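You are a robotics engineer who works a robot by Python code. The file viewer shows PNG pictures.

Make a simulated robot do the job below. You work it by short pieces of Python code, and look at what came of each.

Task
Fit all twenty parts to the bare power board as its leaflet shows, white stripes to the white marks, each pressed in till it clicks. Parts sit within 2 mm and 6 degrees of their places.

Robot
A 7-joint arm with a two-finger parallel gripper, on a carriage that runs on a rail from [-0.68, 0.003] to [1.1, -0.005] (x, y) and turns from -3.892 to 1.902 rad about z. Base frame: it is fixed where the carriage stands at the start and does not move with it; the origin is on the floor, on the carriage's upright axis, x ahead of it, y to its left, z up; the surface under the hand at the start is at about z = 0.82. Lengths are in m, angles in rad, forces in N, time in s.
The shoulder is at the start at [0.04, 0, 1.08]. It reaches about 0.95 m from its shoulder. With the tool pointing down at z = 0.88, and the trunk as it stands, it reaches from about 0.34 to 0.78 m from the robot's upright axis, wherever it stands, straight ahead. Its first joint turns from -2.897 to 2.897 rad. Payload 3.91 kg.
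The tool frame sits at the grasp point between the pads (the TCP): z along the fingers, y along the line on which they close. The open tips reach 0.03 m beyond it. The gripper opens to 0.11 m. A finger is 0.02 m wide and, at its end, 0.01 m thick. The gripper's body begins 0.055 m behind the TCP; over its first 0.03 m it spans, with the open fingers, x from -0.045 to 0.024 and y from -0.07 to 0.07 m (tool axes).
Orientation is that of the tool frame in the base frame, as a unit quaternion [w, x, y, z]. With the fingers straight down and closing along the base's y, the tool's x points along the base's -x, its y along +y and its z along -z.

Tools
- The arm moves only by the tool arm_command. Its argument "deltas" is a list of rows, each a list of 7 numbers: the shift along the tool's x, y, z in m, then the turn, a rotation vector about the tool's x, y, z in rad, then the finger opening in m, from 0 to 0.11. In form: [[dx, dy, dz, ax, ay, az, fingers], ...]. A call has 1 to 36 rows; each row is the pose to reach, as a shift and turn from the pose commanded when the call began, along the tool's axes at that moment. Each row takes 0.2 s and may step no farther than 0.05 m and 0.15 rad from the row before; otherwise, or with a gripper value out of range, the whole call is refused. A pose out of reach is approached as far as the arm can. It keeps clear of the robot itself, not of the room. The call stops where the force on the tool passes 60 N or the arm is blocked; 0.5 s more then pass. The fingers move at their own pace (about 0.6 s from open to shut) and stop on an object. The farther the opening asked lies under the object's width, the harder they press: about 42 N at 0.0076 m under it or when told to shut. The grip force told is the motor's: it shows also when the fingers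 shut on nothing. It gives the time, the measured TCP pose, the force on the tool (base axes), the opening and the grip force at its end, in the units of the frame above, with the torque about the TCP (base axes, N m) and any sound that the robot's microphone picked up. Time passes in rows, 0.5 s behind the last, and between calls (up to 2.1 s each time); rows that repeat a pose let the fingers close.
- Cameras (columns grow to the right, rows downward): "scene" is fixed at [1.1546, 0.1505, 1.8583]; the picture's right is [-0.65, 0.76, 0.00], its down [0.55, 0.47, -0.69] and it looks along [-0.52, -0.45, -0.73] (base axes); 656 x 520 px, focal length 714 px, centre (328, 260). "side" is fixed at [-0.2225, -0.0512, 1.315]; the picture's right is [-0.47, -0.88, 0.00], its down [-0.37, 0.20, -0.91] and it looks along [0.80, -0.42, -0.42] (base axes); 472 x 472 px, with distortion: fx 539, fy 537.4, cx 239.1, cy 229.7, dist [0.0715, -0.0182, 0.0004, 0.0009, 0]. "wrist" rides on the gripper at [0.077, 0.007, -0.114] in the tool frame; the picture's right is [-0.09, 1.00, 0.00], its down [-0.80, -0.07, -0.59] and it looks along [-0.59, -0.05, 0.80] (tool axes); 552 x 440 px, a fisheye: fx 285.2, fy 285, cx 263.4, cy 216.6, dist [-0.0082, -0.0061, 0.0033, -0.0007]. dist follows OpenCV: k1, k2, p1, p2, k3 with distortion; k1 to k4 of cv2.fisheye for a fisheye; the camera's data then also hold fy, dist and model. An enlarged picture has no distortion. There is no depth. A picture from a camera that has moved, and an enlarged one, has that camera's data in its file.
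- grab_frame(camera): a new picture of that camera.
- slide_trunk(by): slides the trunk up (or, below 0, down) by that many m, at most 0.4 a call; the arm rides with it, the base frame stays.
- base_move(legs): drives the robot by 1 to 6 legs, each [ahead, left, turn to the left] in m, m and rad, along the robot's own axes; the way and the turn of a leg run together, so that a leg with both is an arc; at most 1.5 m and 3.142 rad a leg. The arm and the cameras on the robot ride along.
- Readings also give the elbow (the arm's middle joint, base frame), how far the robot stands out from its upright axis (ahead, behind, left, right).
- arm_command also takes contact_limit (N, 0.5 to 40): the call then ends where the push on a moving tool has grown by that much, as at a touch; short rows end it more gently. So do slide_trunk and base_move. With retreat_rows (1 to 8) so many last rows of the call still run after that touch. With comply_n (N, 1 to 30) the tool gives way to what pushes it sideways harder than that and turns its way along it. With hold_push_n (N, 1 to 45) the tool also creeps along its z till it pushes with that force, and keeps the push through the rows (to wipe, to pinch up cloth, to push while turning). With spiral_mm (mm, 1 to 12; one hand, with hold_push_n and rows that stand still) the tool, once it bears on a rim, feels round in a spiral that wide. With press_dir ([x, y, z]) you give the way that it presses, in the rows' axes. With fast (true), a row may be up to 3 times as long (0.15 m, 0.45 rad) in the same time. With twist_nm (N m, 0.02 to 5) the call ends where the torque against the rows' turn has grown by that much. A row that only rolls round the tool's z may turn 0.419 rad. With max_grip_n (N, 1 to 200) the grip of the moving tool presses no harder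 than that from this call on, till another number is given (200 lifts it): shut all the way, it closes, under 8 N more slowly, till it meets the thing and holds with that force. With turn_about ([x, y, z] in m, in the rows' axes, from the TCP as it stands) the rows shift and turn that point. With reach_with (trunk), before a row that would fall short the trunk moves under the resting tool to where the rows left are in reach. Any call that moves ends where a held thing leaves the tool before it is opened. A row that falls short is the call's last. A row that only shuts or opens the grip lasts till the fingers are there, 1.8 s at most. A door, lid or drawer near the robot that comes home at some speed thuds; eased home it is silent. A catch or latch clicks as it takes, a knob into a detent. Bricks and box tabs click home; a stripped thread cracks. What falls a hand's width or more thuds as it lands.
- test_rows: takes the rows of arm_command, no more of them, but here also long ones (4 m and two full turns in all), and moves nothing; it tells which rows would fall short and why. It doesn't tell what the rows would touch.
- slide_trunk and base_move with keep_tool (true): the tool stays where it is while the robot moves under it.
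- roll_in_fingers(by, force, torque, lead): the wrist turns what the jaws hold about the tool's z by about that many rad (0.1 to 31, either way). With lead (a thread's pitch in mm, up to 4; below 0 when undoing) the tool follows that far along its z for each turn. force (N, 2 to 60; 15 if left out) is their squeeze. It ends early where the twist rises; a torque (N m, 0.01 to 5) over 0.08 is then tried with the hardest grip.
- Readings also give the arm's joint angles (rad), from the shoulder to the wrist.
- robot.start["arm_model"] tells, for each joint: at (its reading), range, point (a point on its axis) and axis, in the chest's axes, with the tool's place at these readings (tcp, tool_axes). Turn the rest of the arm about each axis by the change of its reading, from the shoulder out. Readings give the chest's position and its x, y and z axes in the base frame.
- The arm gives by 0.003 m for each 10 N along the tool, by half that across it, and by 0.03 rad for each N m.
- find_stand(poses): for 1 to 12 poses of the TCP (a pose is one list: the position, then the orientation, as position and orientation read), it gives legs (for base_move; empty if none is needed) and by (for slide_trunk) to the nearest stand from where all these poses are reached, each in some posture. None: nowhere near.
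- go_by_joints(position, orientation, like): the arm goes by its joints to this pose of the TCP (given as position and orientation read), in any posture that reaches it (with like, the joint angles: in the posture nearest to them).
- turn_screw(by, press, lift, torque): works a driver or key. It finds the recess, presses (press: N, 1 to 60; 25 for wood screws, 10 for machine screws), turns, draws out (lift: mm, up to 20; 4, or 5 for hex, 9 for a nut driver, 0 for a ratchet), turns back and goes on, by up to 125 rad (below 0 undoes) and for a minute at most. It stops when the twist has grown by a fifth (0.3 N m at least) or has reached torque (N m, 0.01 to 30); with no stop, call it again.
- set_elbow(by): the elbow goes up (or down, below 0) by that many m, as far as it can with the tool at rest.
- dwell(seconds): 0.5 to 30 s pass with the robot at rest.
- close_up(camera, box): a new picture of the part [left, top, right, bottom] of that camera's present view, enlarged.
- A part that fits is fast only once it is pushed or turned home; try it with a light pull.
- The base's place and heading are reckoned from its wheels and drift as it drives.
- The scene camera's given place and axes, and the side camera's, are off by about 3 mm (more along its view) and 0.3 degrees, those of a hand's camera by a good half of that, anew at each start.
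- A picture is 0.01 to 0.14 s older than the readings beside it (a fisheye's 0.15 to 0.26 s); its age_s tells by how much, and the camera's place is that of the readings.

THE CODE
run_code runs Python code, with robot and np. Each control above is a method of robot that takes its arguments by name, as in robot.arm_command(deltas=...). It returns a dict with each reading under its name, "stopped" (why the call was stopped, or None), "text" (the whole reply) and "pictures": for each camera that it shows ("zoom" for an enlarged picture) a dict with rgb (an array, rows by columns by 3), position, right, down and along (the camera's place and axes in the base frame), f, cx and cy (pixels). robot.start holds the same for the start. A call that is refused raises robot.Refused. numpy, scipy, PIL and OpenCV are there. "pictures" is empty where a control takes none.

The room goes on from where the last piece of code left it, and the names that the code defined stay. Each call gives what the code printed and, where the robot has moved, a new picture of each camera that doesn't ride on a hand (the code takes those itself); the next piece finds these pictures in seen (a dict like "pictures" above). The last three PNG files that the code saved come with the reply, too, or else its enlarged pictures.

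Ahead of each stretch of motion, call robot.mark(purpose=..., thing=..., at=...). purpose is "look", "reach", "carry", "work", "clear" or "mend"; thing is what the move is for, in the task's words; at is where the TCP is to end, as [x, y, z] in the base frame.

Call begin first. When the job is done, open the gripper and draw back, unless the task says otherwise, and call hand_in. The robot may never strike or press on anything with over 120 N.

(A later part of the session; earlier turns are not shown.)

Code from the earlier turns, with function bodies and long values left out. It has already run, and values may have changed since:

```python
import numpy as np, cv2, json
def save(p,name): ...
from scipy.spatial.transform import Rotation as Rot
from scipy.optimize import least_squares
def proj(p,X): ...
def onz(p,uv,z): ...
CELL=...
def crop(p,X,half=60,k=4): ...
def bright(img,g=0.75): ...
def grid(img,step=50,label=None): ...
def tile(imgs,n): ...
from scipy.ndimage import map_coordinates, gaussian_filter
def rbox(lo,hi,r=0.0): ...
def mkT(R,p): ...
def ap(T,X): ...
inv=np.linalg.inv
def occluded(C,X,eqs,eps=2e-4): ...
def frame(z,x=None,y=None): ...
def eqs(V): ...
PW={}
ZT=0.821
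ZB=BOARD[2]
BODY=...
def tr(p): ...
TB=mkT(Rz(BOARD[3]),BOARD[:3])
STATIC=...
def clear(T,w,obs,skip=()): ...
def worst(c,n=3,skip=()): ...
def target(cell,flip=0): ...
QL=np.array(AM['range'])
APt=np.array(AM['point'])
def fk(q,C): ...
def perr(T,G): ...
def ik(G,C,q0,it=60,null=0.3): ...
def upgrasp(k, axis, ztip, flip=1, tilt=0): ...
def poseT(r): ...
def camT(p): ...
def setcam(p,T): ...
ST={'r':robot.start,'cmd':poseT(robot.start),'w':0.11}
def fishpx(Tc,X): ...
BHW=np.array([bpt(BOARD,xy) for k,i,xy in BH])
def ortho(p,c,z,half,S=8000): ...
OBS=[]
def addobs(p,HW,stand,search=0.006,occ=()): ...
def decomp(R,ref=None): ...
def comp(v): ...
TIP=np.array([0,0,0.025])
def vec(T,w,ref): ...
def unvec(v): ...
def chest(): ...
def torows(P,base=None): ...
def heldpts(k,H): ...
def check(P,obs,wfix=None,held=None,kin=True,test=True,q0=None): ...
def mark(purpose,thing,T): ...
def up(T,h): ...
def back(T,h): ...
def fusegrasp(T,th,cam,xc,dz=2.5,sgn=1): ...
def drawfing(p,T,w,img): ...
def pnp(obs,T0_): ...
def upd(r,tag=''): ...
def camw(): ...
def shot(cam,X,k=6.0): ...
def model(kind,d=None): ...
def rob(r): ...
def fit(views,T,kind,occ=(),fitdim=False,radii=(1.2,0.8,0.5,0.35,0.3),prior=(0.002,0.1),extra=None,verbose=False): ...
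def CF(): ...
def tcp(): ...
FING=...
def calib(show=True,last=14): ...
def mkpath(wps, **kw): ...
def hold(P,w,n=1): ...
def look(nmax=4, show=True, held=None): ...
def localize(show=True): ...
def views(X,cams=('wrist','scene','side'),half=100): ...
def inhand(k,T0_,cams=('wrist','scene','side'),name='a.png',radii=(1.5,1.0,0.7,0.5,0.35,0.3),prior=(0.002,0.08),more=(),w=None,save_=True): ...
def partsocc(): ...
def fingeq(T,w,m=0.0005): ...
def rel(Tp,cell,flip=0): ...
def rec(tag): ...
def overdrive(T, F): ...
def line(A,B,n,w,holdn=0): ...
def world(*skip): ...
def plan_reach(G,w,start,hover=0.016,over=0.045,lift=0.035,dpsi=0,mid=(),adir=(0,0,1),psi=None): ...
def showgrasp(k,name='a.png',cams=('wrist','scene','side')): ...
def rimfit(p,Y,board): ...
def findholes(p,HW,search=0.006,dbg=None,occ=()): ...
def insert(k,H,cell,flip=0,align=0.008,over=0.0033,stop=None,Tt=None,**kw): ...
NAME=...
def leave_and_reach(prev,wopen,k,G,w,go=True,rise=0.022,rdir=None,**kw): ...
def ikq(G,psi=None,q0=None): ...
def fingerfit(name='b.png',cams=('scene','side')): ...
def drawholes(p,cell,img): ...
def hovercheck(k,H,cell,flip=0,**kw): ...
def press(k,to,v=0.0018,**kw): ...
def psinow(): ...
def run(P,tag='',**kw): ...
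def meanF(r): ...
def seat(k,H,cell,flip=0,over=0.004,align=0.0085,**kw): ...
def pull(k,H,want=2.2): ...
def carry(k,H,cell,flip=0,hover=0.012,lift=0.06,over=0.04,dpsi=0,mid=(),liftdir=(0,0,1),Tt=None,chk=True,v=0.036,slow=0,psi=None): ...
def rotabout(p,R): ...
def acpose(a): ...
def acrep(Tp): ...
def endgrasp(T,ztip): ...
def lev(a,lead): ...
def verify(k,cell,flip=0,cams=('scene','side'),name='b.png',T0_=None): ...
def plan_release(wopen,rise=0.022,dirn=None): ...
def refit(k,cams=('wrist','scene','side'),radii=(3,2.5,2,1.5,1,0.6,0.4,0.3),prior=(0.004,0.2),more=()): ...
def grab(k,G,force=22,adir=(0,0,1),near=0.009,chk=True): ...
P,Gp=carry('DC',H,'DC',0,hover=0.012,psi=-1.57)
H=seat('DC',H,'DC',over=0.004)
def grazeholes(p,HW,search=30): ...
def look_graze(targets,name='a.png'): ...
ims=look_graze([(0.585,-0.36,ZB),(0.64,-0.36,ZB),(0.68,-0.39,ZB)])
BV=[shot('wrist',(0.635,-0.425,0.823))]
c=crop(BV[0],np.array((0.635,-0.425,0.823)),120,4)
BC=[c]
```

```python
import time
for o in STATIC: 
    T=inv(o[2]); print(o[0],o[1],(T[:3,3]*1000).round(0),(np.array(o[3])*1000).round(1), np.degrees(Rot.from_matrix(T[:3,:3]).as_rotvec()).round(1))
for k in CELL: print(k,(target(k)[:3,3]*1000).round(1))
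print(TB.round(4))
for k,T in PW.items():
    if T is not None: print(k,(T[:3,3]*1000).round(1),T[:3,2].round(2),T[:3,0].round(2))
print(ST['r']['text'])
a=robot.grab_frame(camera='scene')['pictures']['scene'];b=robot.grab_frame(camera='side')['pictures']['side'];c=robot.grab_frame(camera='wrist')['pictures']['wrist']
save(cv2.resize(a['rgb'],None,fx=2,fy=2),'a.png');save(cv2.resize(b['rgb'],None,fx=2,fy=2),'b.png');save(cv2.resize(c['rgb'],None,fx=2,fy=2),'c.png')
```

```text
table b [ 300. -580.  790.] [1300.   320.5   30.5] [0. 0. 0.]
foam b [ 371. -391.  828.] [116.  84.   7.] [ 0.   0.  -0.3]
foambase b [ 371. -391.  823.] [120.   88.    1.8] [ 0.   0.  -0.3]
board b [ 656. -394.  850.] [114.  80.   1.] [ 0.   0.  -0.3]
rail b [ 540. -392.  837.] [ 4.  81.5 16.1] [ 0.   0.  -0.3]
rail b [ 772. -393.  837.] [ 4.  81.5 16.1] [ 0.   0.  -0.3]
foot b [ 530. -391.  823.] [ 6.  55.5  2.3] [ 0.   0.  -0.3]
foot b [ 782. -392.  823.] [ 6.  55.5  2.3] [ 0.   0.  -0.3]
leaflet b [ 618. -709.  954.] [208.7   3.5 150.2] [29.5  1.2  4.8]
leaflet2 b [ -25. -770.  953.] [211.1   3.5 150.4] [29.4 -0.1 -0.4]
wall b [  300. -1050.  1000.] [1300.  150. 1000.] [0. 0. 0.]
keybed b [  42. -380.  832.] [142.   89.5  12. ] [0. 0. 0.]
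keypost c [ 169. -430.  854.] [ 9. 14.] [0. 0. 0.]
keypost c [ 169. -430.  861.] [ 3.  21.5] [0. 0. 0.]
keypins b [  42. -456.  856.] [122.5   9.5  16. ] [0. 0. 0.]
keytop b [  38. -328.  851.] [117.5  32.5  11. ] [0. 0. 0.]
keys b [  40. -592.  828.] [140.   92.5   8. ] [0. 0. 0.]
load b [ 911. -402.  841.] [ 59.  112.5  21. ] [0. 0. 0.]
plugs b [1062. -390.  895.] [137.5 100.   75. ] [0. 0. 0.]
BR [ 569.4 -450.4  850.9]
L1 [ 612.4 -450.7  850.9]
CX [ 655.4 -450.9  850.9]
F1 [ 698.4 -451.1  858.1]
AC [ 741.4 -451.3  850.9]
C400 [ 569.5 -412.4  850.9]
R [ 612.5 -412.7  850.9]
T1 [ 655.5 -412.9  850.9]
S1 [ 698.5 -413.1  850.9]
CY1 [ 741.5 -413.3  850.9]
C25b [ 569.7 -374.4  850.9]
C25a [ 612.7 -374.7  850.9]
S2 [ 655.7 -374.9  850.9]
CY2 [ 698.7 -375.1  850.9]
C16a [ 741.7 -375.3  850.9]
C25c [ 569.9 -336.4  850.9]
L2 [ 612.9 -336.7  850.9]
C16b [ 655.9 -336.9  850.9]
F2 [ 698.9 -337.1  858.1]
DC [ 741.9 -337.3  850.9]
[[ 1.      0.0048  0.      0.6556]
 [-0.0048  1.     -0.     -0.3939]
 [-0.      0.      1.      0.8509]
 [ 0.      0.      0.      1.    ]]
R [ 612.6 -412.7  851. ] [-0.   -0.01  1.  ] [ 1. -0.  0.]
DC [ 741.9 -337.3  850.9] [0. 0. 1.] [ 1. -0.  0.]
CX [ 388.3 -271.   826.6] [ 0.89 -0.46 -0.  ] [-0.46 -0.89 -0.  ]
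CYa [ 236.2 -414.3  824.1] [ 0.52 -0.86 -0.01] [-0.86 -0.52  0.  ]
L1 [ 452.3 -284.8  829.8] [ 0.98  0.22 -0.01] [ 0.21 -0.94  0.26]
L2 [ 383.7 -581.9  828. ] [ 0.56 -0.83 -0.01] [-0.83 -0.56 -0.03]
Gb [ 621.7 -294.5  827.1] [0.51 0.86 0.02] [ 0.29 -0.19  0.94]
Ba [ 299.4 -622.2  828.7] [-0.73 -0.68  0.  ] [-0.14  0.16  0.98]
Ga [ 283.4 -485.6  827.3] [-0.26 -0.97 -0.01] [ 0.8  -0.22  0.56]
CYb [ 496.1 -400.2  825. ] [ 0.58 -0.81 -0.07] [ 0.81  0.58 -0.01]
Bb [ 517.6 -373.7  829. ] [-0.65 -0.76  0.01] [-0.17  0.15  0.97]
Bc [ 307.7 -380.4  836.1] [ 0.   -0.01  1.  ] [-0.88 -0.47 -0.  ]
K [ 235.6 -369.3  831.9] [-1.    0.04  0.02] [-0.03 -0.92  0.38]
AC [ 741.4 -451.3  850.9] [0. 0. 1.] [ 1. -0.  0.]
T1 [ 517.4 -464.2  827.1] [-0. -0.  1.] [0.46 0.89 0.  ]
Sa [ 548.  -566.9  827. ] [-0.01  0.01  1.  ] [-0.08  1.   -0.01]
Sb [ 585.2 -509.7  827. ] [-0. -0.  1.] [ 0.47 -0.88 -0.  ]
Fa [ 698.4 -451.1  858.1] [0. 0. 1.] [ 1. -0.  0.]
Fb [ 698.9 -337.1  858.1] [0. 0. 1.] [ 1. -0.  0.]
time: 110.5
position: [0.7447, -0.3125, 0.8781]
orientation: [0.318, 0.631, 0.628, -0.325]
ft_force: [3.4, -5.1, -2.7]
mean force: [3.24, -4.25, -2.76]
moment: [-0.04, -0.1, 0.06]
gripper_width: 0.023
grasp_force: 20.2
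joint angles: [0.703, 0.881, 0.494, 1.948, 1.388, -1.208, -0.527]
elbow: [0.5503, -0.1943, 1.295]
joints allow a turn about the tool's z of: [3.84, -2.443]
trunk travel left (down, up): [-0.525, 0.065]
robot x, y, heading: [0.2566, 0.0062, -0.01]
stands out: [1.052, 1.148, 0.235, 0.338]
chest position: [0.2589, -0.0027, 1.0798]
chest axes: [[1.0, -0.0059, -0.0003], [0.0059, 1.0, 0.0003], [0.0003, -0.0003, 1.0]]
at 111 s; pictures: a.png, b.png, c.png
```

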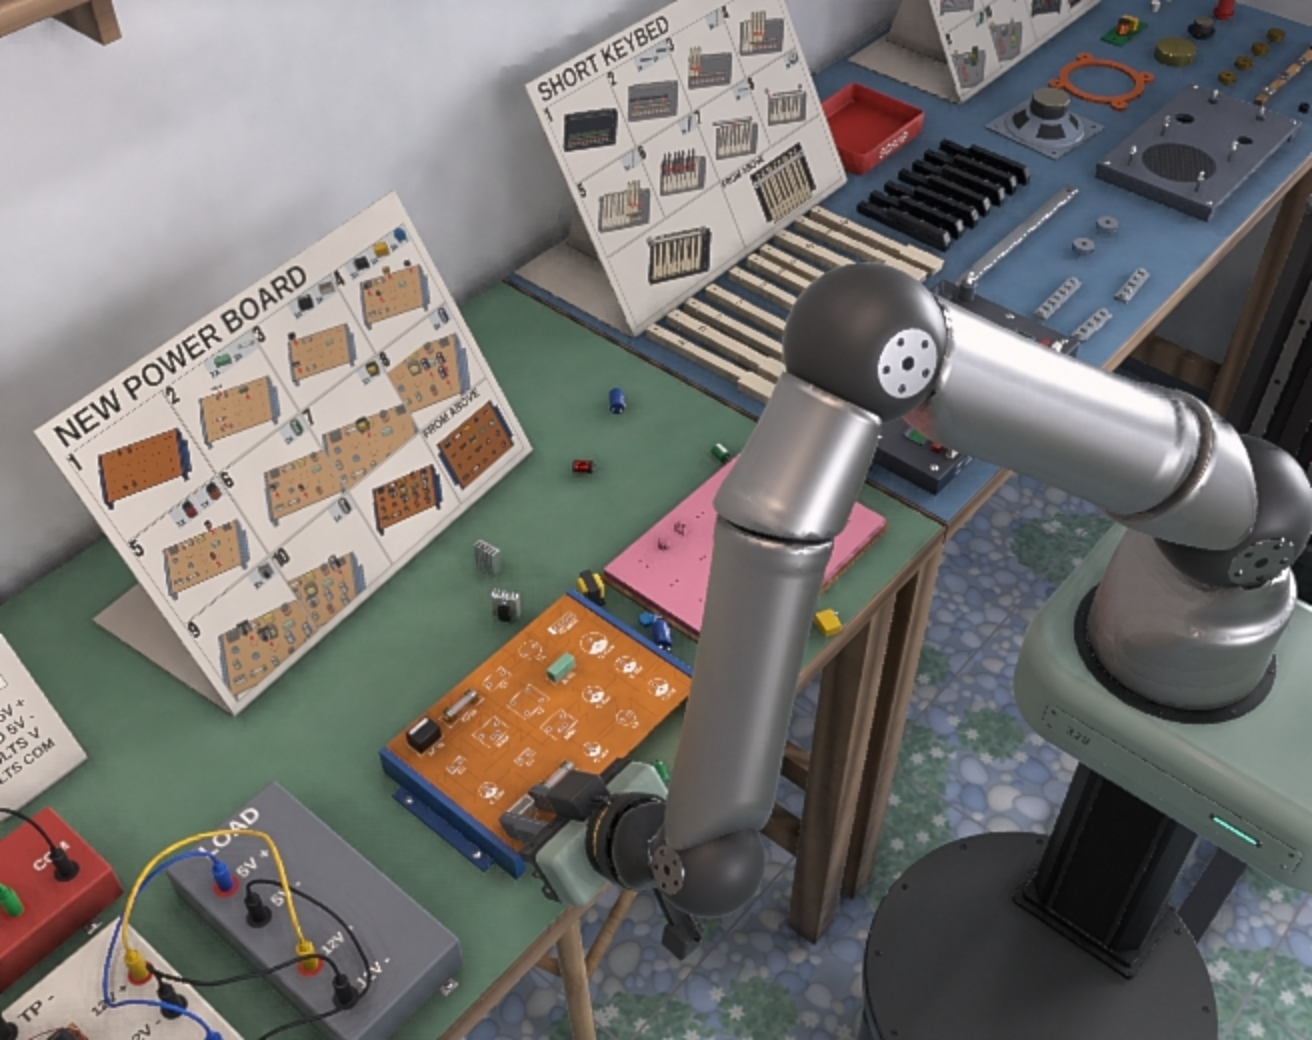

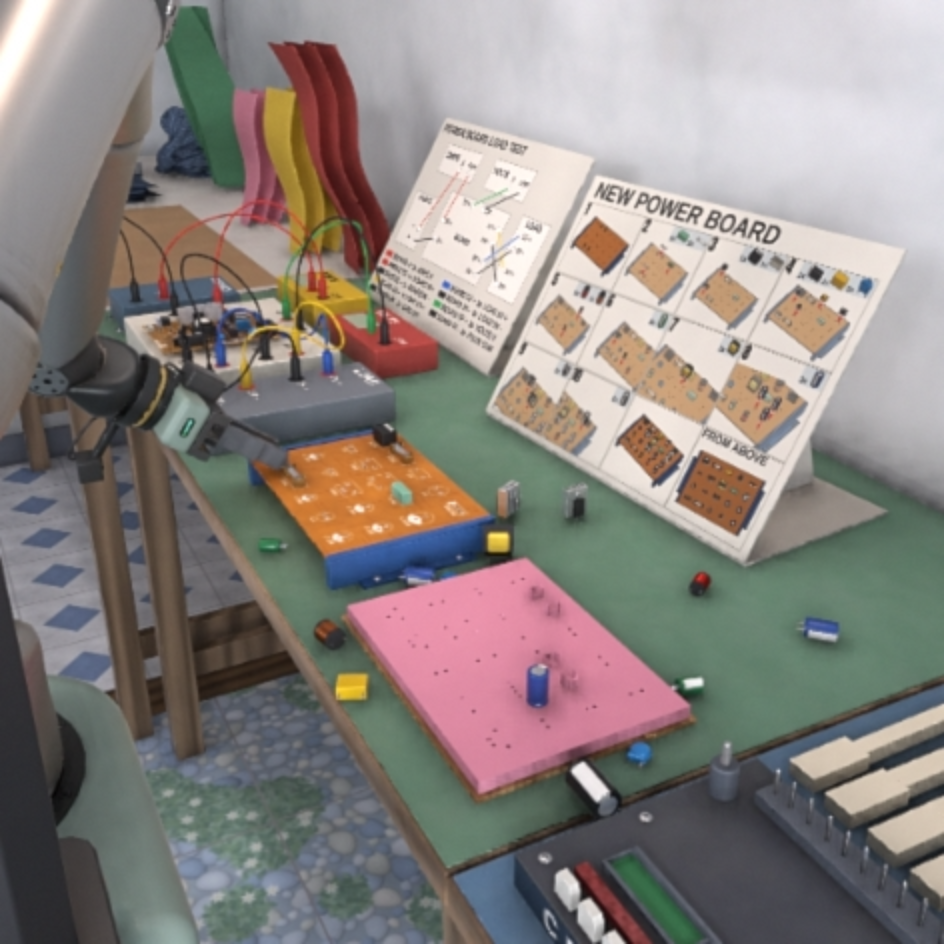

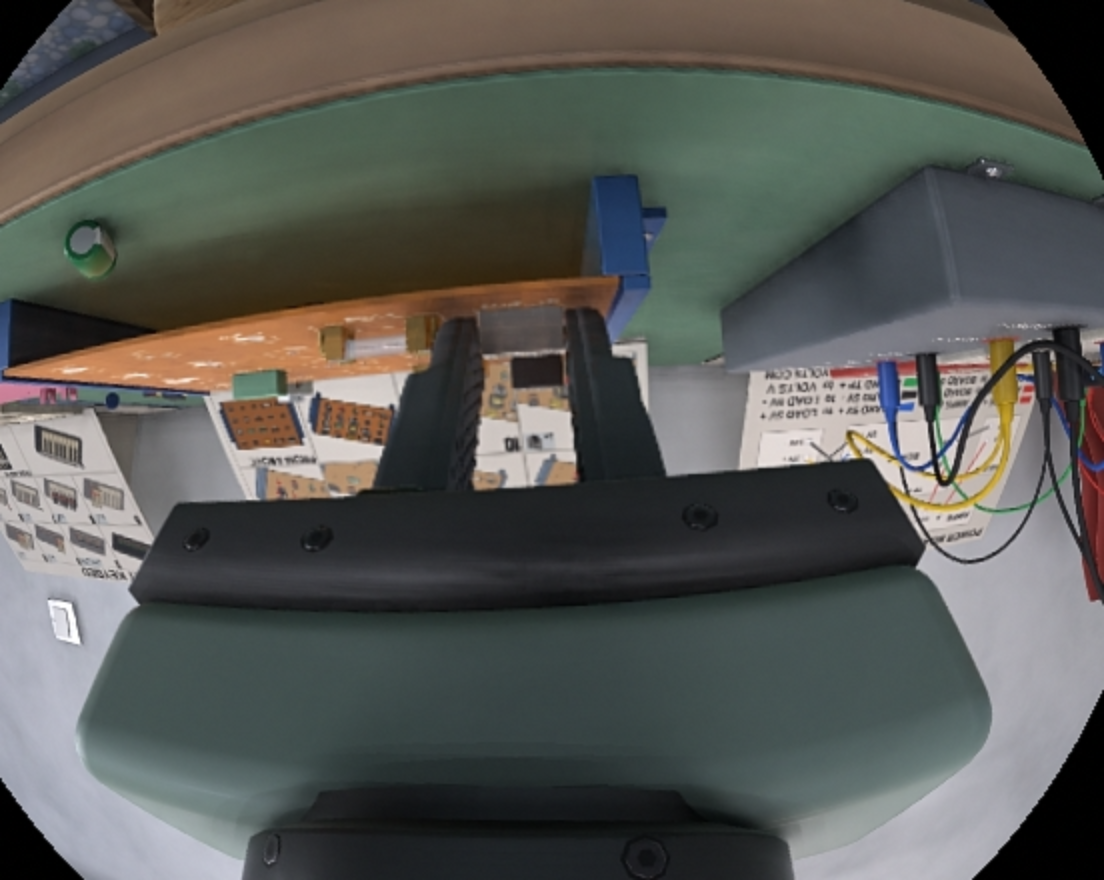

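```python
for uv in [(127,428),(582,372),(512,380),(650,399)]: print(uv,(onz(BC[0],np.array(uv,float),ZT)*1000).round(1))
print(camw()[:3,3])
save(bright(BC[0]['rgb'],0.55),'a.png');save(bright(BV[0]['rgb'],0.6),'b.png')
print(BODY.min(0),BODY.max(0),FING.min(0),FING.max(0))
for z in np.arange(-0.22,-0.04,0.01):
    m=(BODY[:,2]>=z)&(BODY[:,2]<z+0.01)
    if m.any(): print(round(z,3),(BODY[m].min(0)[:2]*1000).round(0),(BODY[m].max(0)[:2]*1000).round(0))
for z in np.arange(-0.06,0.031,0.01):
    m=(FING[:,2]>=z)&(FING[:,2]<z+0.01)
    if m.any(): print('F',round(z,3),(FING[m].min(0)[:2]*1000).round(0),(FING[m].max(0)[:2]*1000).round(0))
```

```text
(127, 428) [ 621.7 -417.4  821. ]
(582, 372) [ 645.3 -414.2  821. ]
(512, 380) [ 641.7 -414.6  821. ]
(650, 399) [ 645.9 -420.   821. ]
[ 0.7517 -0.1746  0.8841]
[-0.0549 -0.058  -0.2598] [ 0.1119  0.058  -0.054 ] [-0.011  0.    -0.072] [0.011 0.017 0.03 ]
-0.22 [-54. -54.] [53. 53.]
-0.21 [-55. -55.] [55. 55.]
-0.2 [-53. -54.] [54. 54.]
-0.19 [-52. -51.] [51. 51.]
-0.18 [-47. -48.] [48. 48.]
-0.17 [-47. -47.] [47. 47.]
-0.16 [-47. -47.] [94. 47.]
-0.15 [-47. -47.] [107.  47.]
-0.14 [-39. -39.] [111.  39.]
-0.13 [-39. -39.] [112.  39.]
-0.12 [-39. -39.] [110.  39.]
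-0.11 [-47. -58.] [105.  58.]
-0.1 [-47. -58.] [24. 58.]
-0.09 [-47. -58.] [24. 58.]
-0.08 [-47. -58.] [24. 58.]
-0.07 [-47. -58.] [24. 58.]
-0.06 [-47. -58.] [24. 58.]
F -0.06 [-11.   0.] [11. 17.]
F -0.05 [-11.   0.] [11. 17.]
F -0.04 [-10.   0.] [10. 16.]
F -0.03 [-10.   0.] [10. 16.]
F -0.02 [-10.   0.] [10. 16.]
F -0.01 [-10.   0.] [10. 16.]
F 0.0 [-10.   0.] [10. 16.]
F 0.01 [-10.   0.] [10. 11.]
F 0.02 [-10.   0.] [10. 11.]
at 111 s; pictures: a.png, b.png
```

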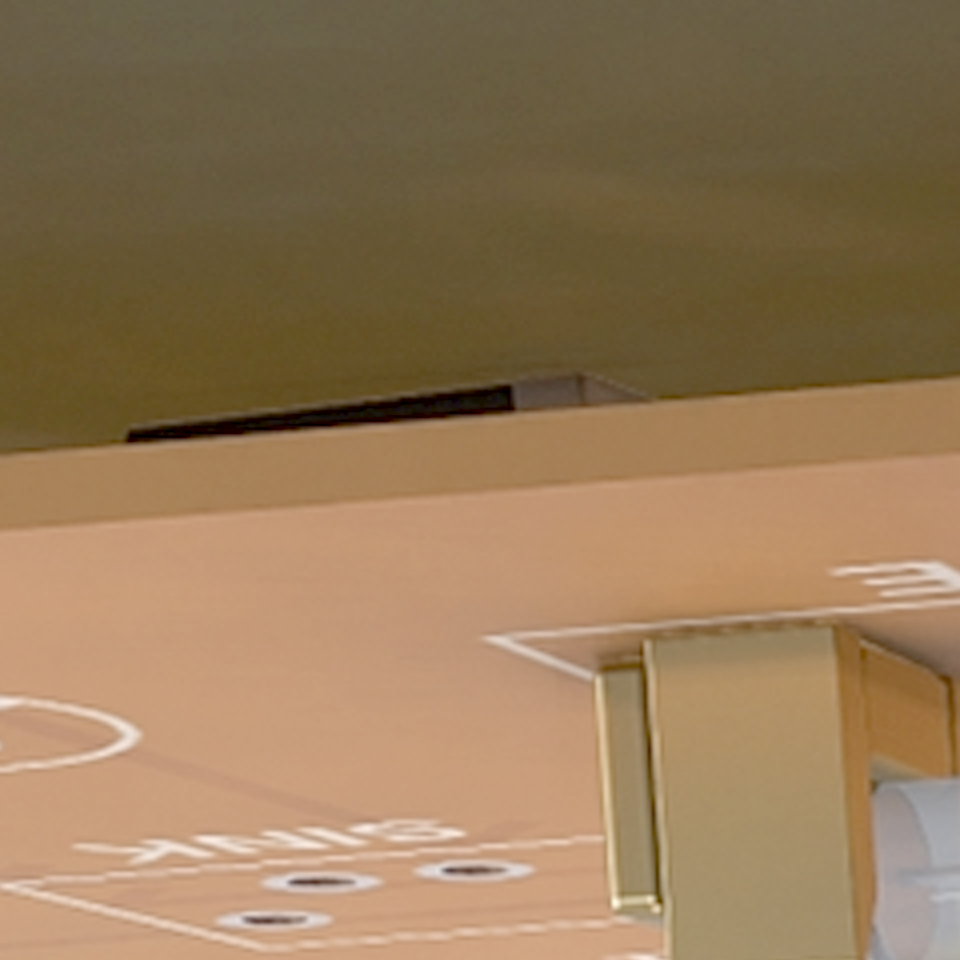

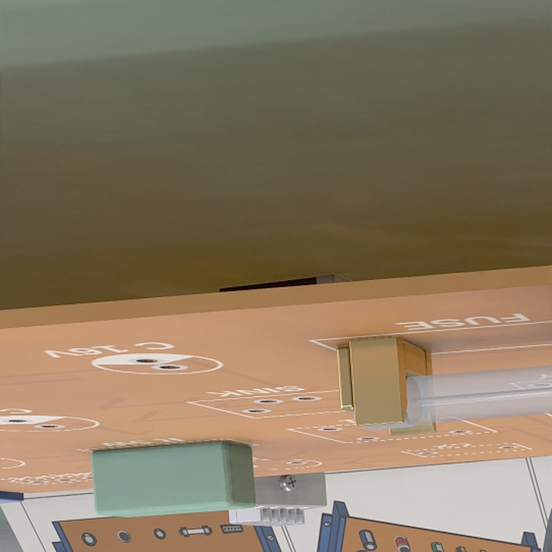

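```python
print(QL.round(3)); print(APt.round(3))
# bridge pose
a=np.array([0.6217,-0.4174,ZT]);b=np.array([0.6453,-0.4142,ZT]);ex=(b-a)/np.linalg.norm(b-a);ez=np.array([-ex[1],ex[0],0])
PW['BR']=mkT(frame(ez,x=ex),(a+b)/2-ez*0.016+[0,0,0.0025]);print(PW['BR'].round(4))
CRN=np.array([-0.010,-0.0663,0.030])
def sweepT(x,y,h,g,al):
    g=np.radians(g);al=np.radians(al);z=np.array([np.sin(g)*np.cos(al),np.cos(g)*np.cos(al),-np.sin(al)]);R=frame(z,x=(-np.cos(g),np.sin(g),0))
    return mkT(R,np.array([x/1000,y/1000,ZT+h/1000])-R@CRN)
UNDER=lambda:[]
for name,T in [('deep',sweepT(617,-413,1,20,9)),('deep22',sweepT(617,-413,1,22,9)),('mid',sweepT(600,-440,1,38,12)),('entry',sweepT(620,-482,2,65,15)),('end',sweepT(727,-508,1,85,9))]:
    print(name,worst(clear(T,0.11,world()),8))
    for bx,tz in((0,0),(0,0.06),(0.1,0.06),(0.2,0.06),(0.3,0.06)):
        C=tr((bx,0,tz))@chest();best=None
        for q3 in(-0.8,0,0.8):
          for q7 in(-1.5,1.5):
            q,e,J=ik(T,C,[1.2-q3*0.6,0.8,q3,1.2,-0.3,1.8,q7],it=60);m=np.minimum(q-QL[:,0],QL[:,1]-q)
            if e<0.001 and(best is None or m.min()>best[0]): best=(m.min(),q.round(2))
        print('   ',bx,tz,best)
```

```text
[[-2.862  2.862]
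 [-1.466  2.059]
 [-2.566  2.566]
 [ 0.035  2.566]
 [-2.862  2.862]
 [-2.007  2.007]
 [-3.002  3.002]]
[[ 0.04   0.    -0.16 ]
 [ 0.04   0.     0.   ]
 [ 0.048 -0.018  0.112]
 [ 0.082 -0.095  0.367]
 [ 0.127 -0.207  0.353]
 [ 0.21  -0.413  0.251]
 [ 0.21  -0.413  0.181]]
[[ 0.9909  0.     -0.1344  0.6356]
 [ 0.1344  0.      0.9909 -0.4317]
 [ 0.     -1.      0.      0.8235]
 [ 0.      0.      0.      1.    ]]
deep ['Sb*:-4.8', 'Sb:-0.3', 'table:0.8', 'board*:3.9', 'board:4.2', 'BR:5.8', 'R:10.6', 'leaflet*:12.4']
    0 0 (np.float64(0.1595214535075311), array([ 1.47,  1.37,  0.57,  1.05,  0.39,  1.85, -0.77]))
    0 0.06 (np.float64(0.14911640205835375), array([ 1.43,  1.49,  0.51,  0.93,  0.38,  1.86, -0.83]))
    0.1 0.06 (np.float64(0.14658859101858668), array([ 1.59,  1.42,  0.46,  1.11,  0.29,  1.86, -0.95]))
    0.2 0.06 (np.float64(0.0957451527680313), array([ 1.72,  1.37,  0.38,  1.19,  0.2 ,  1.91, -1.09]))
    0.3 0.06 (np.float64(0.013199221725008314), array([ 1.81,  1.35,  0.25,  1.18,  0.12,  1.99, -1.25]))
deep22 ['Sb:-4.7', 'table:0.8', 'Sb*:1.3', 'board*:1.8', 'board:3.8', 'BR:5.9', 'R:10.5', 'rail*:11.9']
    0 0 (np.float64(0.1931995795839374), array([ 1.49,  1.36,  0.56,  1.08,  0.41,  1.81, -0.77]))
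    0 0.06 (np.float64(0.18484096208425305), array([ 1.44,  1.48,  0.5 ,  0.97,  0.41,  1.82, -0.83]))
    0.1 0.06 (np.float64(0.17488172608356223), array([ 1.61,  1.41,  0.46,  1.14,  0.31,  1.83, -0.95]))
    0.2 0.06 (np.float64(0.11813481569037365), array([ 1.74,  1.37,  0.38,  1.21,  0.22,  1.89, -1.08]))
    0.3 0.06 (np.float64(0.02906645876373859), array([ 1.83,  1.35,  0.27,  1.19,  0.14,  1.98, -1.23]))
mid ['table:1.0', 'board:2.9', 'rail:3.9', 'T1*:4.5', 'Sb*:12.0', 'Sa*:14.1', 'T1:16.6', 'board*:17.1']
    0 0 (np.float64(0.4154147076533128), array([ 1.58,  1.25,  0.49,  1.27,  0.57,  1.59, -0.81]))
    0 0.06 (np.float64(0.42228006708121546), array([ 1.55,  1.37,  0.45,  1.18,  0.56,  1.58, -0.86]))
    0.1 0.06 (np.float64(0.3655081474042241), array([ 1.71,  1.33,  0.42,  1.27,  0.46,  1.64, -0.95]))
    0.2 0.06 (np.float64(0.26985660498954767), array([ 1.85,  1.32,  0.37,  1.28,  0.36,  1.74, -1.03]))
    0.3 0.06 (np.float64(0.14133624532123368), array([ 1.97,  1.33,  0.31,  1.21,  0.26,  1.87, -1.12]))
entry ['Sb:-1.7', 'table:2.0', 'board:6.7', 'rail*:11.4', 'T1*:11.6', 'board*:13.5', 'Sa*:20.9', 'T1:24.7']
    0 0 (np.float64(0.8789895660923048), array([ 1.73,  1.17,  0.59,  1.51,  0.8 ,  1.13, -0.81]))
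    0 0.06 (np.float64(0.8049227433272281), array([ 1.62,  1.25,  0.42,  1.44,  0.92,  1.19, -0.94]))
    0.1 0.06 (np.float64(0.7606362853303303), array([ 1.83,  1.25,  0.46,  1.5 ,  0.74,  1.25, -0.94]))
    0.2 0.06 (np.float64(0.5989664028360775), array([ 1.92,  1.22,  0.34,  1.48,  0.7 ,  1.41, -1.02]))
    0.3 0.06 (np.float64(0.435302229425486), array([ 2.02,  1.24,  0.25,  1.39,  0.62,  1.57, -1.05]))
end ['table:0.8', 'Sb*:1.9', 'board*:7.4', 'board:19.5', 'table*:22.3', 'Sa*:26.9', 'T1*:27.5', 'rail*:29.1']
    0 0 (np.float64(0.8921796693884843), array([ 1.37,  1.11,  0.27,  1.56,  1.59,  1.11, -1.1 ]))
    0 0.06 (np.float64(0.819632656111658), array([ 1.32,  1.24,  0.21,  1.48,  1.63,  1.16, -1.16]))
    0.1 0.06 (np.float64(0.7989715623218245), array([ 1.53,  1.21,  0.23,  1.6 ,  1.47,  1.21, -1.21]))
    0.2 0.06 (np.float64(0.8018985654976267), array([ 1.91,  1.26,  0.47,  1.64,  1.09,  1.09, -1.13]))
    0.3 0.06 (np.float64(0.766299367419857), array([ 2.04,  1.24,  0.4 ,  1.61,  0.97,  1.24, -1.1 ]))
at 111 s; pictures: none, as the robot has not moved
```

```python
P1,cmd=plan_release(0.027,0.02)
S=unvec(P1[-1]);top=tr((0,-0.01,0.05))@S
P2=mkpath([dict(T=top,w=0.032)],start=P1[-1],v0=0.014,vend=0.006);P=np.vstack([P1,P2])
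q=check(P,world('DC'))
G=upgrasp('AC',1,5.0,1);print(decomp(G[:3,:3]),worst(clear(G,0.03,world('AC')),5))
Hv=up(G,0.06);qq,e,J=ik(Hv,chest(),[0.8,0.8,0.2,1.5,0,1.0,-0.8],it=80);print(qq.round(2),e)
def jcheck(qa,qb,w,obs,n=25):
    out={};C=chest();zs=[]
    for i,t in enumerate(np.linspace(0,1,n)):
        T=fk(qa+(qb-qa)*t,C)[0];zs.append(ap(T,TIP))
        for k,v in clear(T,w,obs).items():
            if v<out.get(k,(1,))[0]: out[k]=(v,i)
    print(' '.join('%s:%.1f@%d'%(k,v[0]*1000,v[1]) for k,v in sorted(out.items(),key=lambda t:t[1][0])[:6]));print((np.array(zs)[::4]*1000).round(0))
jcheck(q,qq,0.032,world())
```

```text
9 rows; clip:1.0@0 rail:1.0@0 board:2.0@0 Fb:2.4@0 foot:29.6@0 table:31.9@0 load*:67.9@0
  ik err 0.0 margin 0.61 joint/row (np.int64(4), 6) [ 0.58  0.68  0.32  1.96  1.56 -1.06 -0.67]
  test: every row is in reach
[ 0.      0.     -0.0048] ['board:5.0', 'rail:16.2', 'clip:18.7', 'Fa:20.7', 'table:34.9']
[ 0.79  0.84  0.01  1.29 -0.01  1.02 -0.78] 9.533066435795139e-16
plugs:-13.0@12 load:47.4@19 rail:55.1@22 board:58.0@22 plugs*:65.1@4 table:85.7@21
[[ 742. -341.  934.]
 [ 831. -370.  934.]
 [ 892. -381.  939.]
 [ 914. -383.  938.]
 [ 893. -390.  927.]
 [ 832. -413.  915.]
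 [ 741. -451.  921.]]
at 111 s; pictures: scene, side
```

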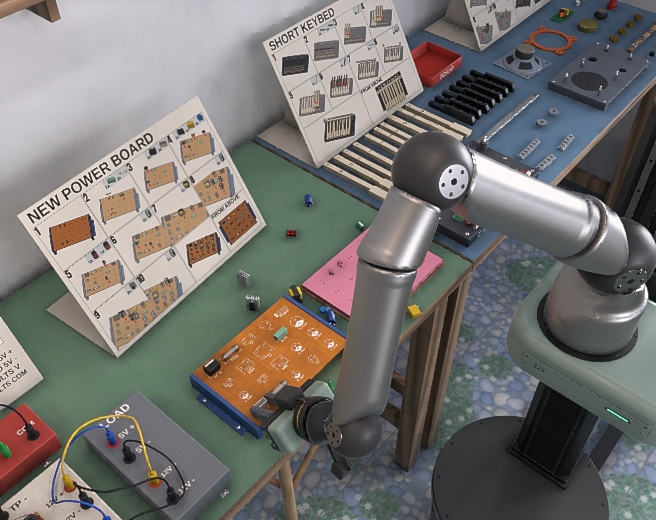

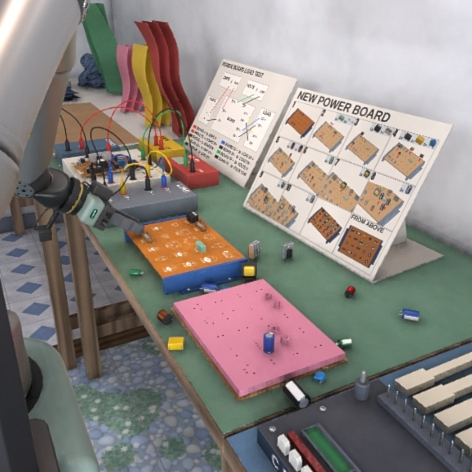

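```python
C=chest()
def qsolve(tip,q567,q3=0.2,q0=None):
    def rs(x):
        q=np.r_[x[0],x[1],q3,x[2],q567];return ap(fk(q,C)[0],TIP)-tip
    s=least_squares(rs,[0.8,0.6,1.8]);return np.r_[s.x[0],s.x[1],q3,s.x[2],q567]
for q6m,q3 in((0.35,0.2),(0.2,0.2),(0.5,0.3)):
    qa=qsolve(np.array([0.74,-0.37,0.93]),[1.55,-0.45,-0.7],q3);qb=qsolve(np.array([0.74,-0.41,0.935]),[1.45,q6m,-1.3],q3)
    Ta=fk(qa,C)[0];Tb=fk(qb,C)[0];print(qa.round(2),decomp(Ta[:3,:3]).round(2),qb.round(2),decomp(Tb[:3,:3]).round(2))
    P2=mkpath([dict(T=up(S,0.02),r=0.018),dict(T=Ta,w=0.032,r=0.02),dict(T=Tb,r=0.04),dict(T=up(G,0.05),psi=0,r=0.03),dict(T=up(G,0.02),v=0.016)],start=P1[-1],v0=0.014,vend=0.0012)
    P=np.vstack([P1,hold(P2,0.032,2)]);check(P,world('DC'))
```

```text
[ 0.71  0.54  0.2   2.03  1.55 -0.45 -0.7 ] [-0.61 -0.26 -1.56] [ 1.06  0.59  0.2   1.95  1.45  0.35 -1.3 ] [-0.15 -0.71 -0.97]
31 rows; clip:1.0@0 rail:1.0@0 board:2.0@0 Fb:2.4@0 AC:11.8@28 Fa:26.8@28 foot:29.6@0
  ik err 0.0 margin 0.53 joint/row (np.int64(4), 10) [ 0.7   0.9  -0.15  1.31  0.14  0.95 -0.88]
  test: every row is in reach
[ 0.71  0.54  0.2   2.03  1.55 -0.45 -0.7 ] [-0.61 -0.26 -1.56] [ 1.01  0.56  0.2   1.96  1.45  0.2  -1.3 ] [-0.25 -0.62 -0.97]
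30 rows; clip:1.0@0 rail:1.0@0 board:2.0@0 Fb:2.4@0 AC:11.8@27 Fa:26.8@27 foot:29.6@0
  ik err 0.0 margin 0.54 joint/row (np.int64(4), 9) [ 0.66  0.9  -0.2   1.31  0.2   0.95 -0.91]
  test: would fall short: row 25, 26, 27, 28, 29, 30 (row 25: joint 7 at its end (1 is at the shoulder); short by 0.007 m and 0.14 rad; another posture of the arm reaches the last pose; with reach_with the robot looks for a place from which the rows are in reach)
[ 0.81  0.54  0.3   2.03  1.55 -0.45 -0.7 ] [-0.58 -0.28 -1.59] [ 1.21  0.65  0.3   1.92  1.45  0.5  -1.3 ] [-0.03 -0.84 -1.02]
33 rows; clip:1.0@0 rail:1.0@0 board:2.0@0 Fb:2.4@0 AC:11.8@30 Fa:26.8@30 foot:29.6@0
  ik err 0.0 margin 0.53 joint/row (np.int64(4), 10) [ 0.74  0.89 -0.07  1.31  0.06  0.95 -0.83]
  test: every row is in reach
at 111 s; pictures: scene, side
```

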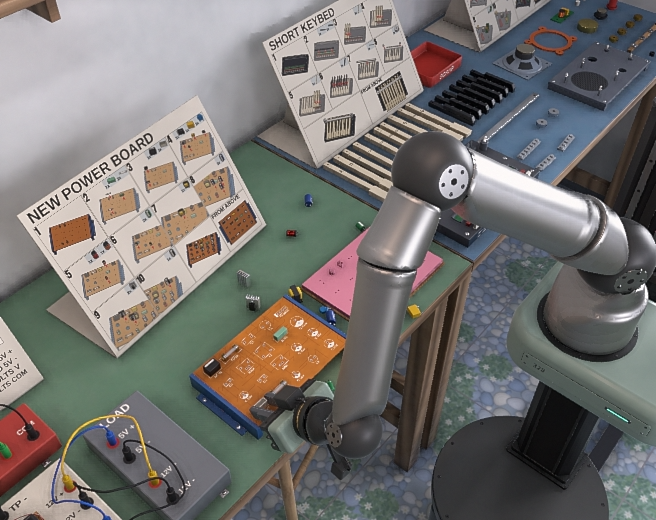

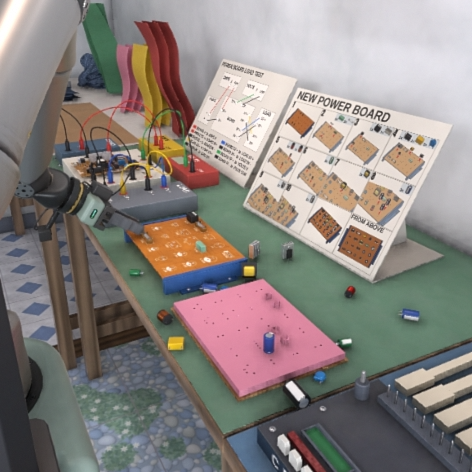

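```python
ST['goal0']=ST['goal'].copy();cmd=ST['goal']
s=vec(tr((0.0008,-0.0005,-0.0006))@cmd,0.027,psinow());top=up(unvec(s),0.02)
P1=np.vstack([s,s,s,mkpath([dict(T=top,w=0.027)],start=s,v0=0.003,vend=0.014)]);S=unvec(P1[-1])
qa=qsolve(np.array([0.74,-0.37,0.93]),[1.55,-0.45,-0.7],0.25);qb=qsolve(np.array([0.74,-0.41,0.935]),[1.45,0.42,-1.3],0.25);Ta=fk(qa,C)[0];Tb=fk(qb,C)[0]
P2=hold(mkpath([dict(T=up(S,0.02),r=0.018),dict(T=Ta,w=0.03,r=0.02),dict(T=Tb,r=0.04),dict(T=up(G,0.05),psi=0,r=0.03),dict(T=up(G,0.02),v=0.016)],start=P1[-1],v0=0.014,vend=0.0012),0.03,2)
check(np.vstack([P1,P2]),world('DC'))
mark('clear','white DC socket',S);r=run(P1,'release',base=cmd)
if not r['stopped']:
    t=robot.test_rows(deltas=torows(P2,ST['goal']))['text'];print(t)
    if 'every row' in t:
        mark('mend','black AC socket',G);r=run(P2,'to AC',base=ST['goal']);look();rec('hover AC');showgrasp('AC')
```

```text
32 rows; rail:0.2@0 clip:0.7@0 board:1.4@0 Fb:3.2@0 AC:11.3@29 Fa:26.3@29 foot:28.7@0
  ik err 0.0 margin 0.53 joint/row (np.int64(4), 10) [ 0.72  0.89 -0.11  1.31  0.1   0.95 -0.85]
  test: every row is in reach
[release] n=5 t=112.0 stop=None F=[0.2, 0.1, 0.7] M=[0.04, -0.02, -0.01] w=26.9 g=0.0 q=[ 0.71  0.83  0.51  1.95  1.43 -1.2  -0.58] []
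every row is in reach
[to AC] n=27 t=118.1 stop=None F=[0.0, -1.2, -0.7] M=[-0.04, 0.0, 0.01] w=29.8 g=0.0 q=[ 0.66  0.9  -0.22  1.31  0.22  0.96 -0.92] ['mean force: [0.16, -0.04, -0.38]']
seen-read [-0.17  0.8  -1.69  0.59  0.51 -0.01] n 15 res 0.17 sig [0.1  0.08 0.15] 
goal-seen [ 2.11 -0.41  0.74 -5.57  2.04  3.04]
at 118 s; pictures: scene, side, a.png
```

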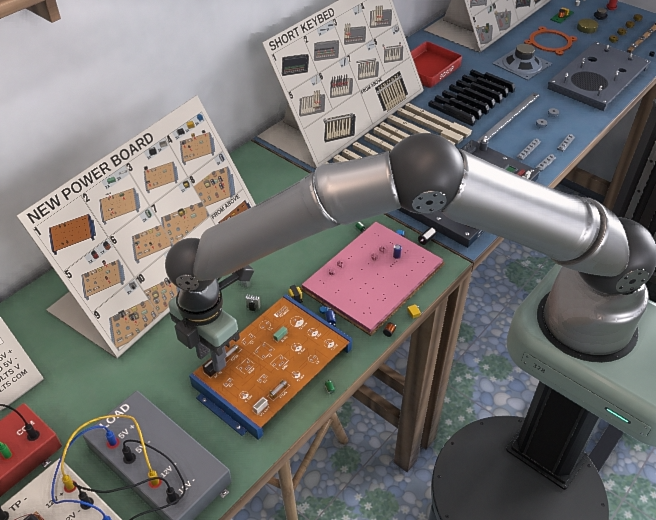

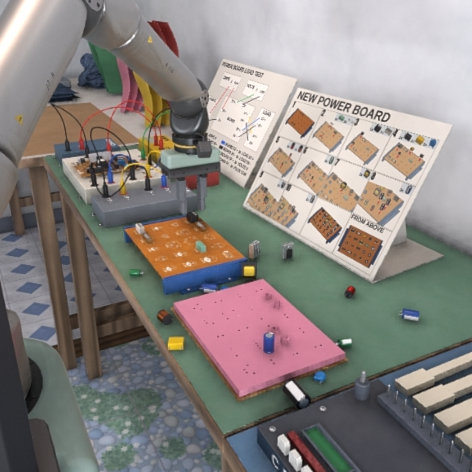

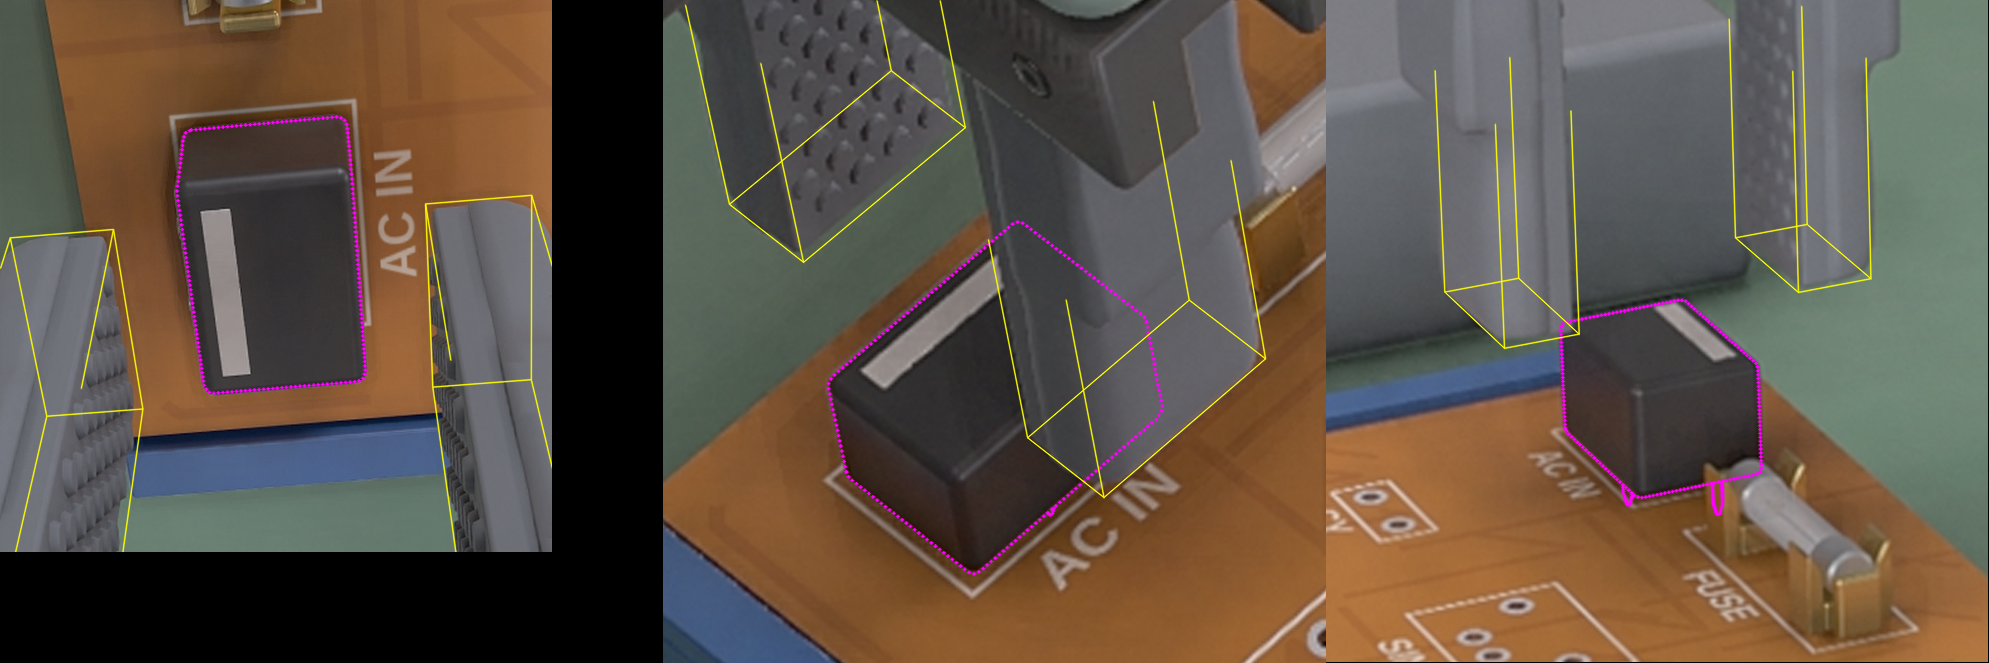

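```python
w=ST['w']
P=mkpath([dict(T=up(G,0.009),r=0.003,v=0.007),dict(T=G,v=0.004)],v0=0.003,vend=0.001);P=hold(hold(P,w,1),0.0,1)
mark('mend','black AC socket',G);r=run(P,'grip AC',max_grip_n=30);Tk=PW['AC'];PW['AC']=None
look(held=('AC',inv(tcp())@Tk));Tp=inhand('AC',Tk,save_=False);H=inv(tcp())@Tp;rel(Tp,'AC')
cmd=ST['goal'];mark('mend','black AC socket',up(G,0.0085))
r=run(line(cmd,up(cmd,0.0085),5,0.0,2),'lift AC',base=cmd)
H=hovercheck('AC',H,'AC')
```

```text
[grip AC] n=6 t=119.9 stop=None F=[0.4, 0.2, -0.3] M=[-0.01, 0.0, -0.03] w=16.9 g=27.3 q=[ 0.65  0.94 -0.22  1.3   0.22  0.94 -0.92] ['mean force: [0.04, -0.1, 0.38]']
seen-read [ 0.7  -0.92 -1.1  -1.19  0.13 -0.25] n 14 res 0.09 sig [0.07 0.06 0.14] 
goal-seen [-1.75 -0.35 -1.02  0.31 -4.85  2.78]
fit AC shift [-0.17  0.02  0.07] rot(part axes, deg) [-0.4  1.4 -0.1] res 0.067
part in place frame: mm [-0.17  0.02  0.07] deg [-0.4  1.4 -0.1]
[lift AC] n=7 t=121.4 stop=None F=[-0.3, -1.1, -0.6] M=[-0.02, 0.01, 0.02] w=16.9 g=28.2 q=[ 0.65  0.92 -0.22  1.29  0.22  0.95 -0.91] ['mean force: [-0.02, 0.08, -0.38]']
seen-read [-0.68  0.92 -1.82 -0.13 -1.15  0.25] n 16 res 0.19 sig [0.09 0.07 0.15] 
goal-seen [-1.92 -0.36 -1.16  0.67 -5.66  3.16]
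fit AC shift [ 0.02  0.09 -0.02] rot(part axes, deg) [ 0.4  0.1 -0.1] res 0.063
part in place frame: mm [-0.    0.11  8.69] deg [-0.   1.5 -0.2]
pin tips off holes [array([-0.18,  0.08,  2.48]), array([-0.17,  0.13,  2.9 ]), array([-0.15,  0.1 ,  2.69])]
at 121 s; pictures: scene, side, a.png
```

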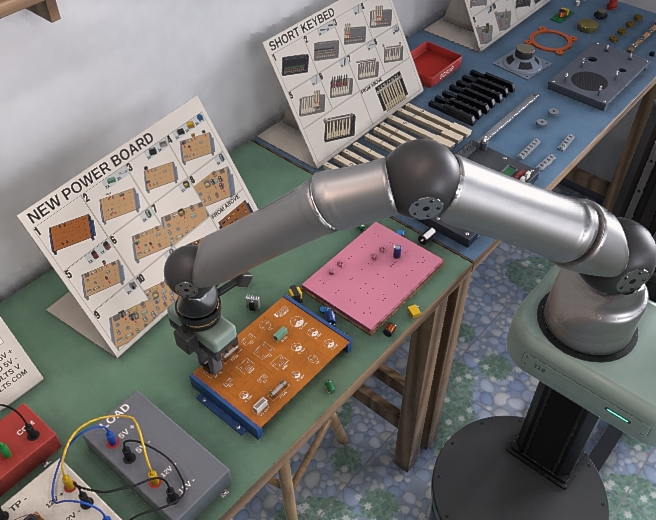

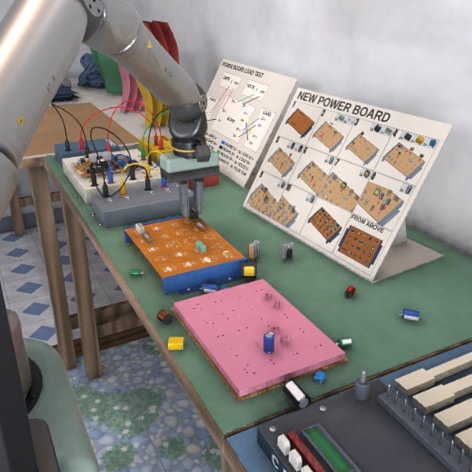

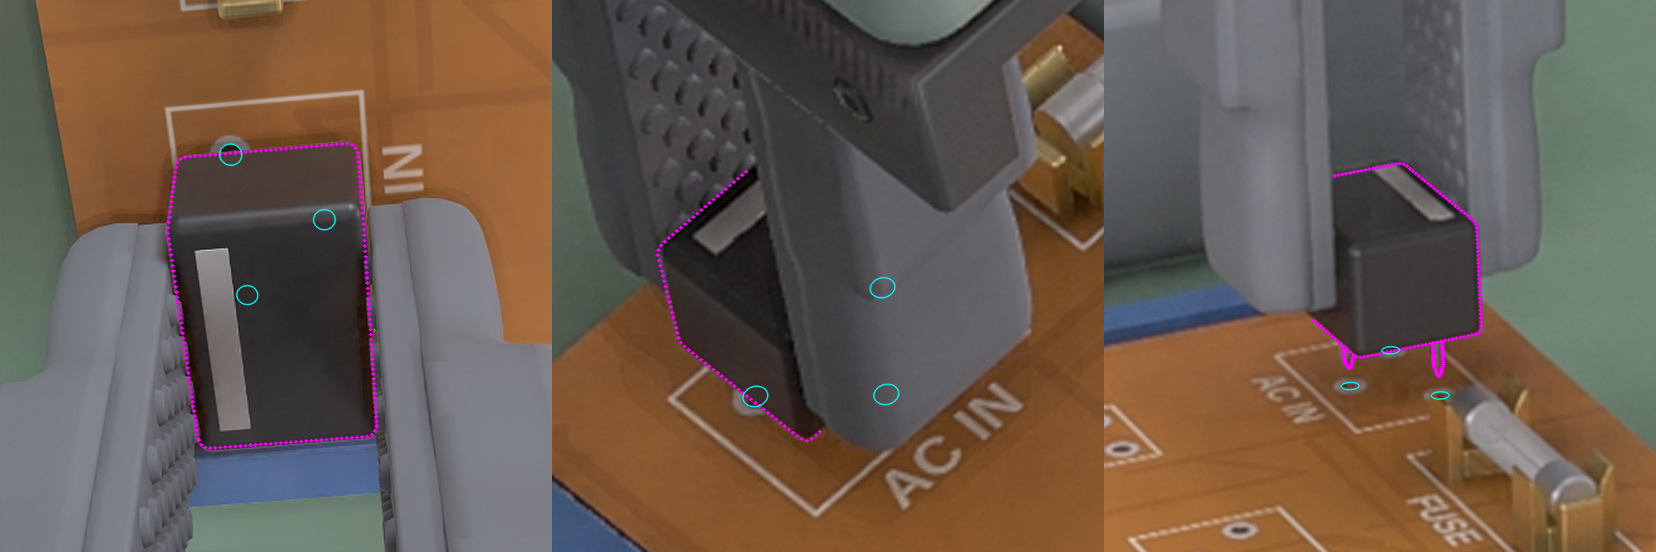

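```python
NM=mark
def mark(purpose,thing,T): NM(ST.get('purpose') or purpose,thing,T)
ST['purpose']='mend'
H=seat('AC',H,'AC',0,over=0.0048,align=0.0075)
ST['purpose']=None
```

```text
[insert AC] n=11 t=123.7 stop=None F=[-0.8, 1.2, 9.0] M=[0.01, 0.22, -0.01] w=16.9 g=27.5 q=[ 0.66  0.92 -0.21  1.32  0.22  0.91 -0.94] ['mean force: [0.13, 1.27, 8.18]', 'heard: snap']
[pull AC] n=5 t=124.8 stop=None F=[3.4, -1.1, 2.3] M=[-0.11, 0.2, 0.03] w=16.9 g=27.9 q=[ 0.66  0.92 -0.21  1.32  0.22  0.9  -0.94] ['mean force: [2.56, -1.39, 1.94]']
seen-read [ 0.33  0.15 -0.96 -0.05 -0.24  0.35] n 14 res 0.05 sig [0.07 0.06 0.13] 
goal-seen [-0.02 -0.09 -0.29  6.8  -0.94 -6.8 ]
fit AC shift [-0.17  0.09 -0.04] rot(part axes, deg) [ 0.8 -0.  -0.2] res 0.06
part in place frame: mm [-0.19 -0.07 -0.03] deg [0.4 0.  0.2]
pin tips off holes [array([-0.18, -0.01, -6.06]), array([-0.18, -0.06, -6.06]), array([-0.2 , -0.04, -6.  ])]
SEATED
at 125 s; pictures: scene, side, a.png
```

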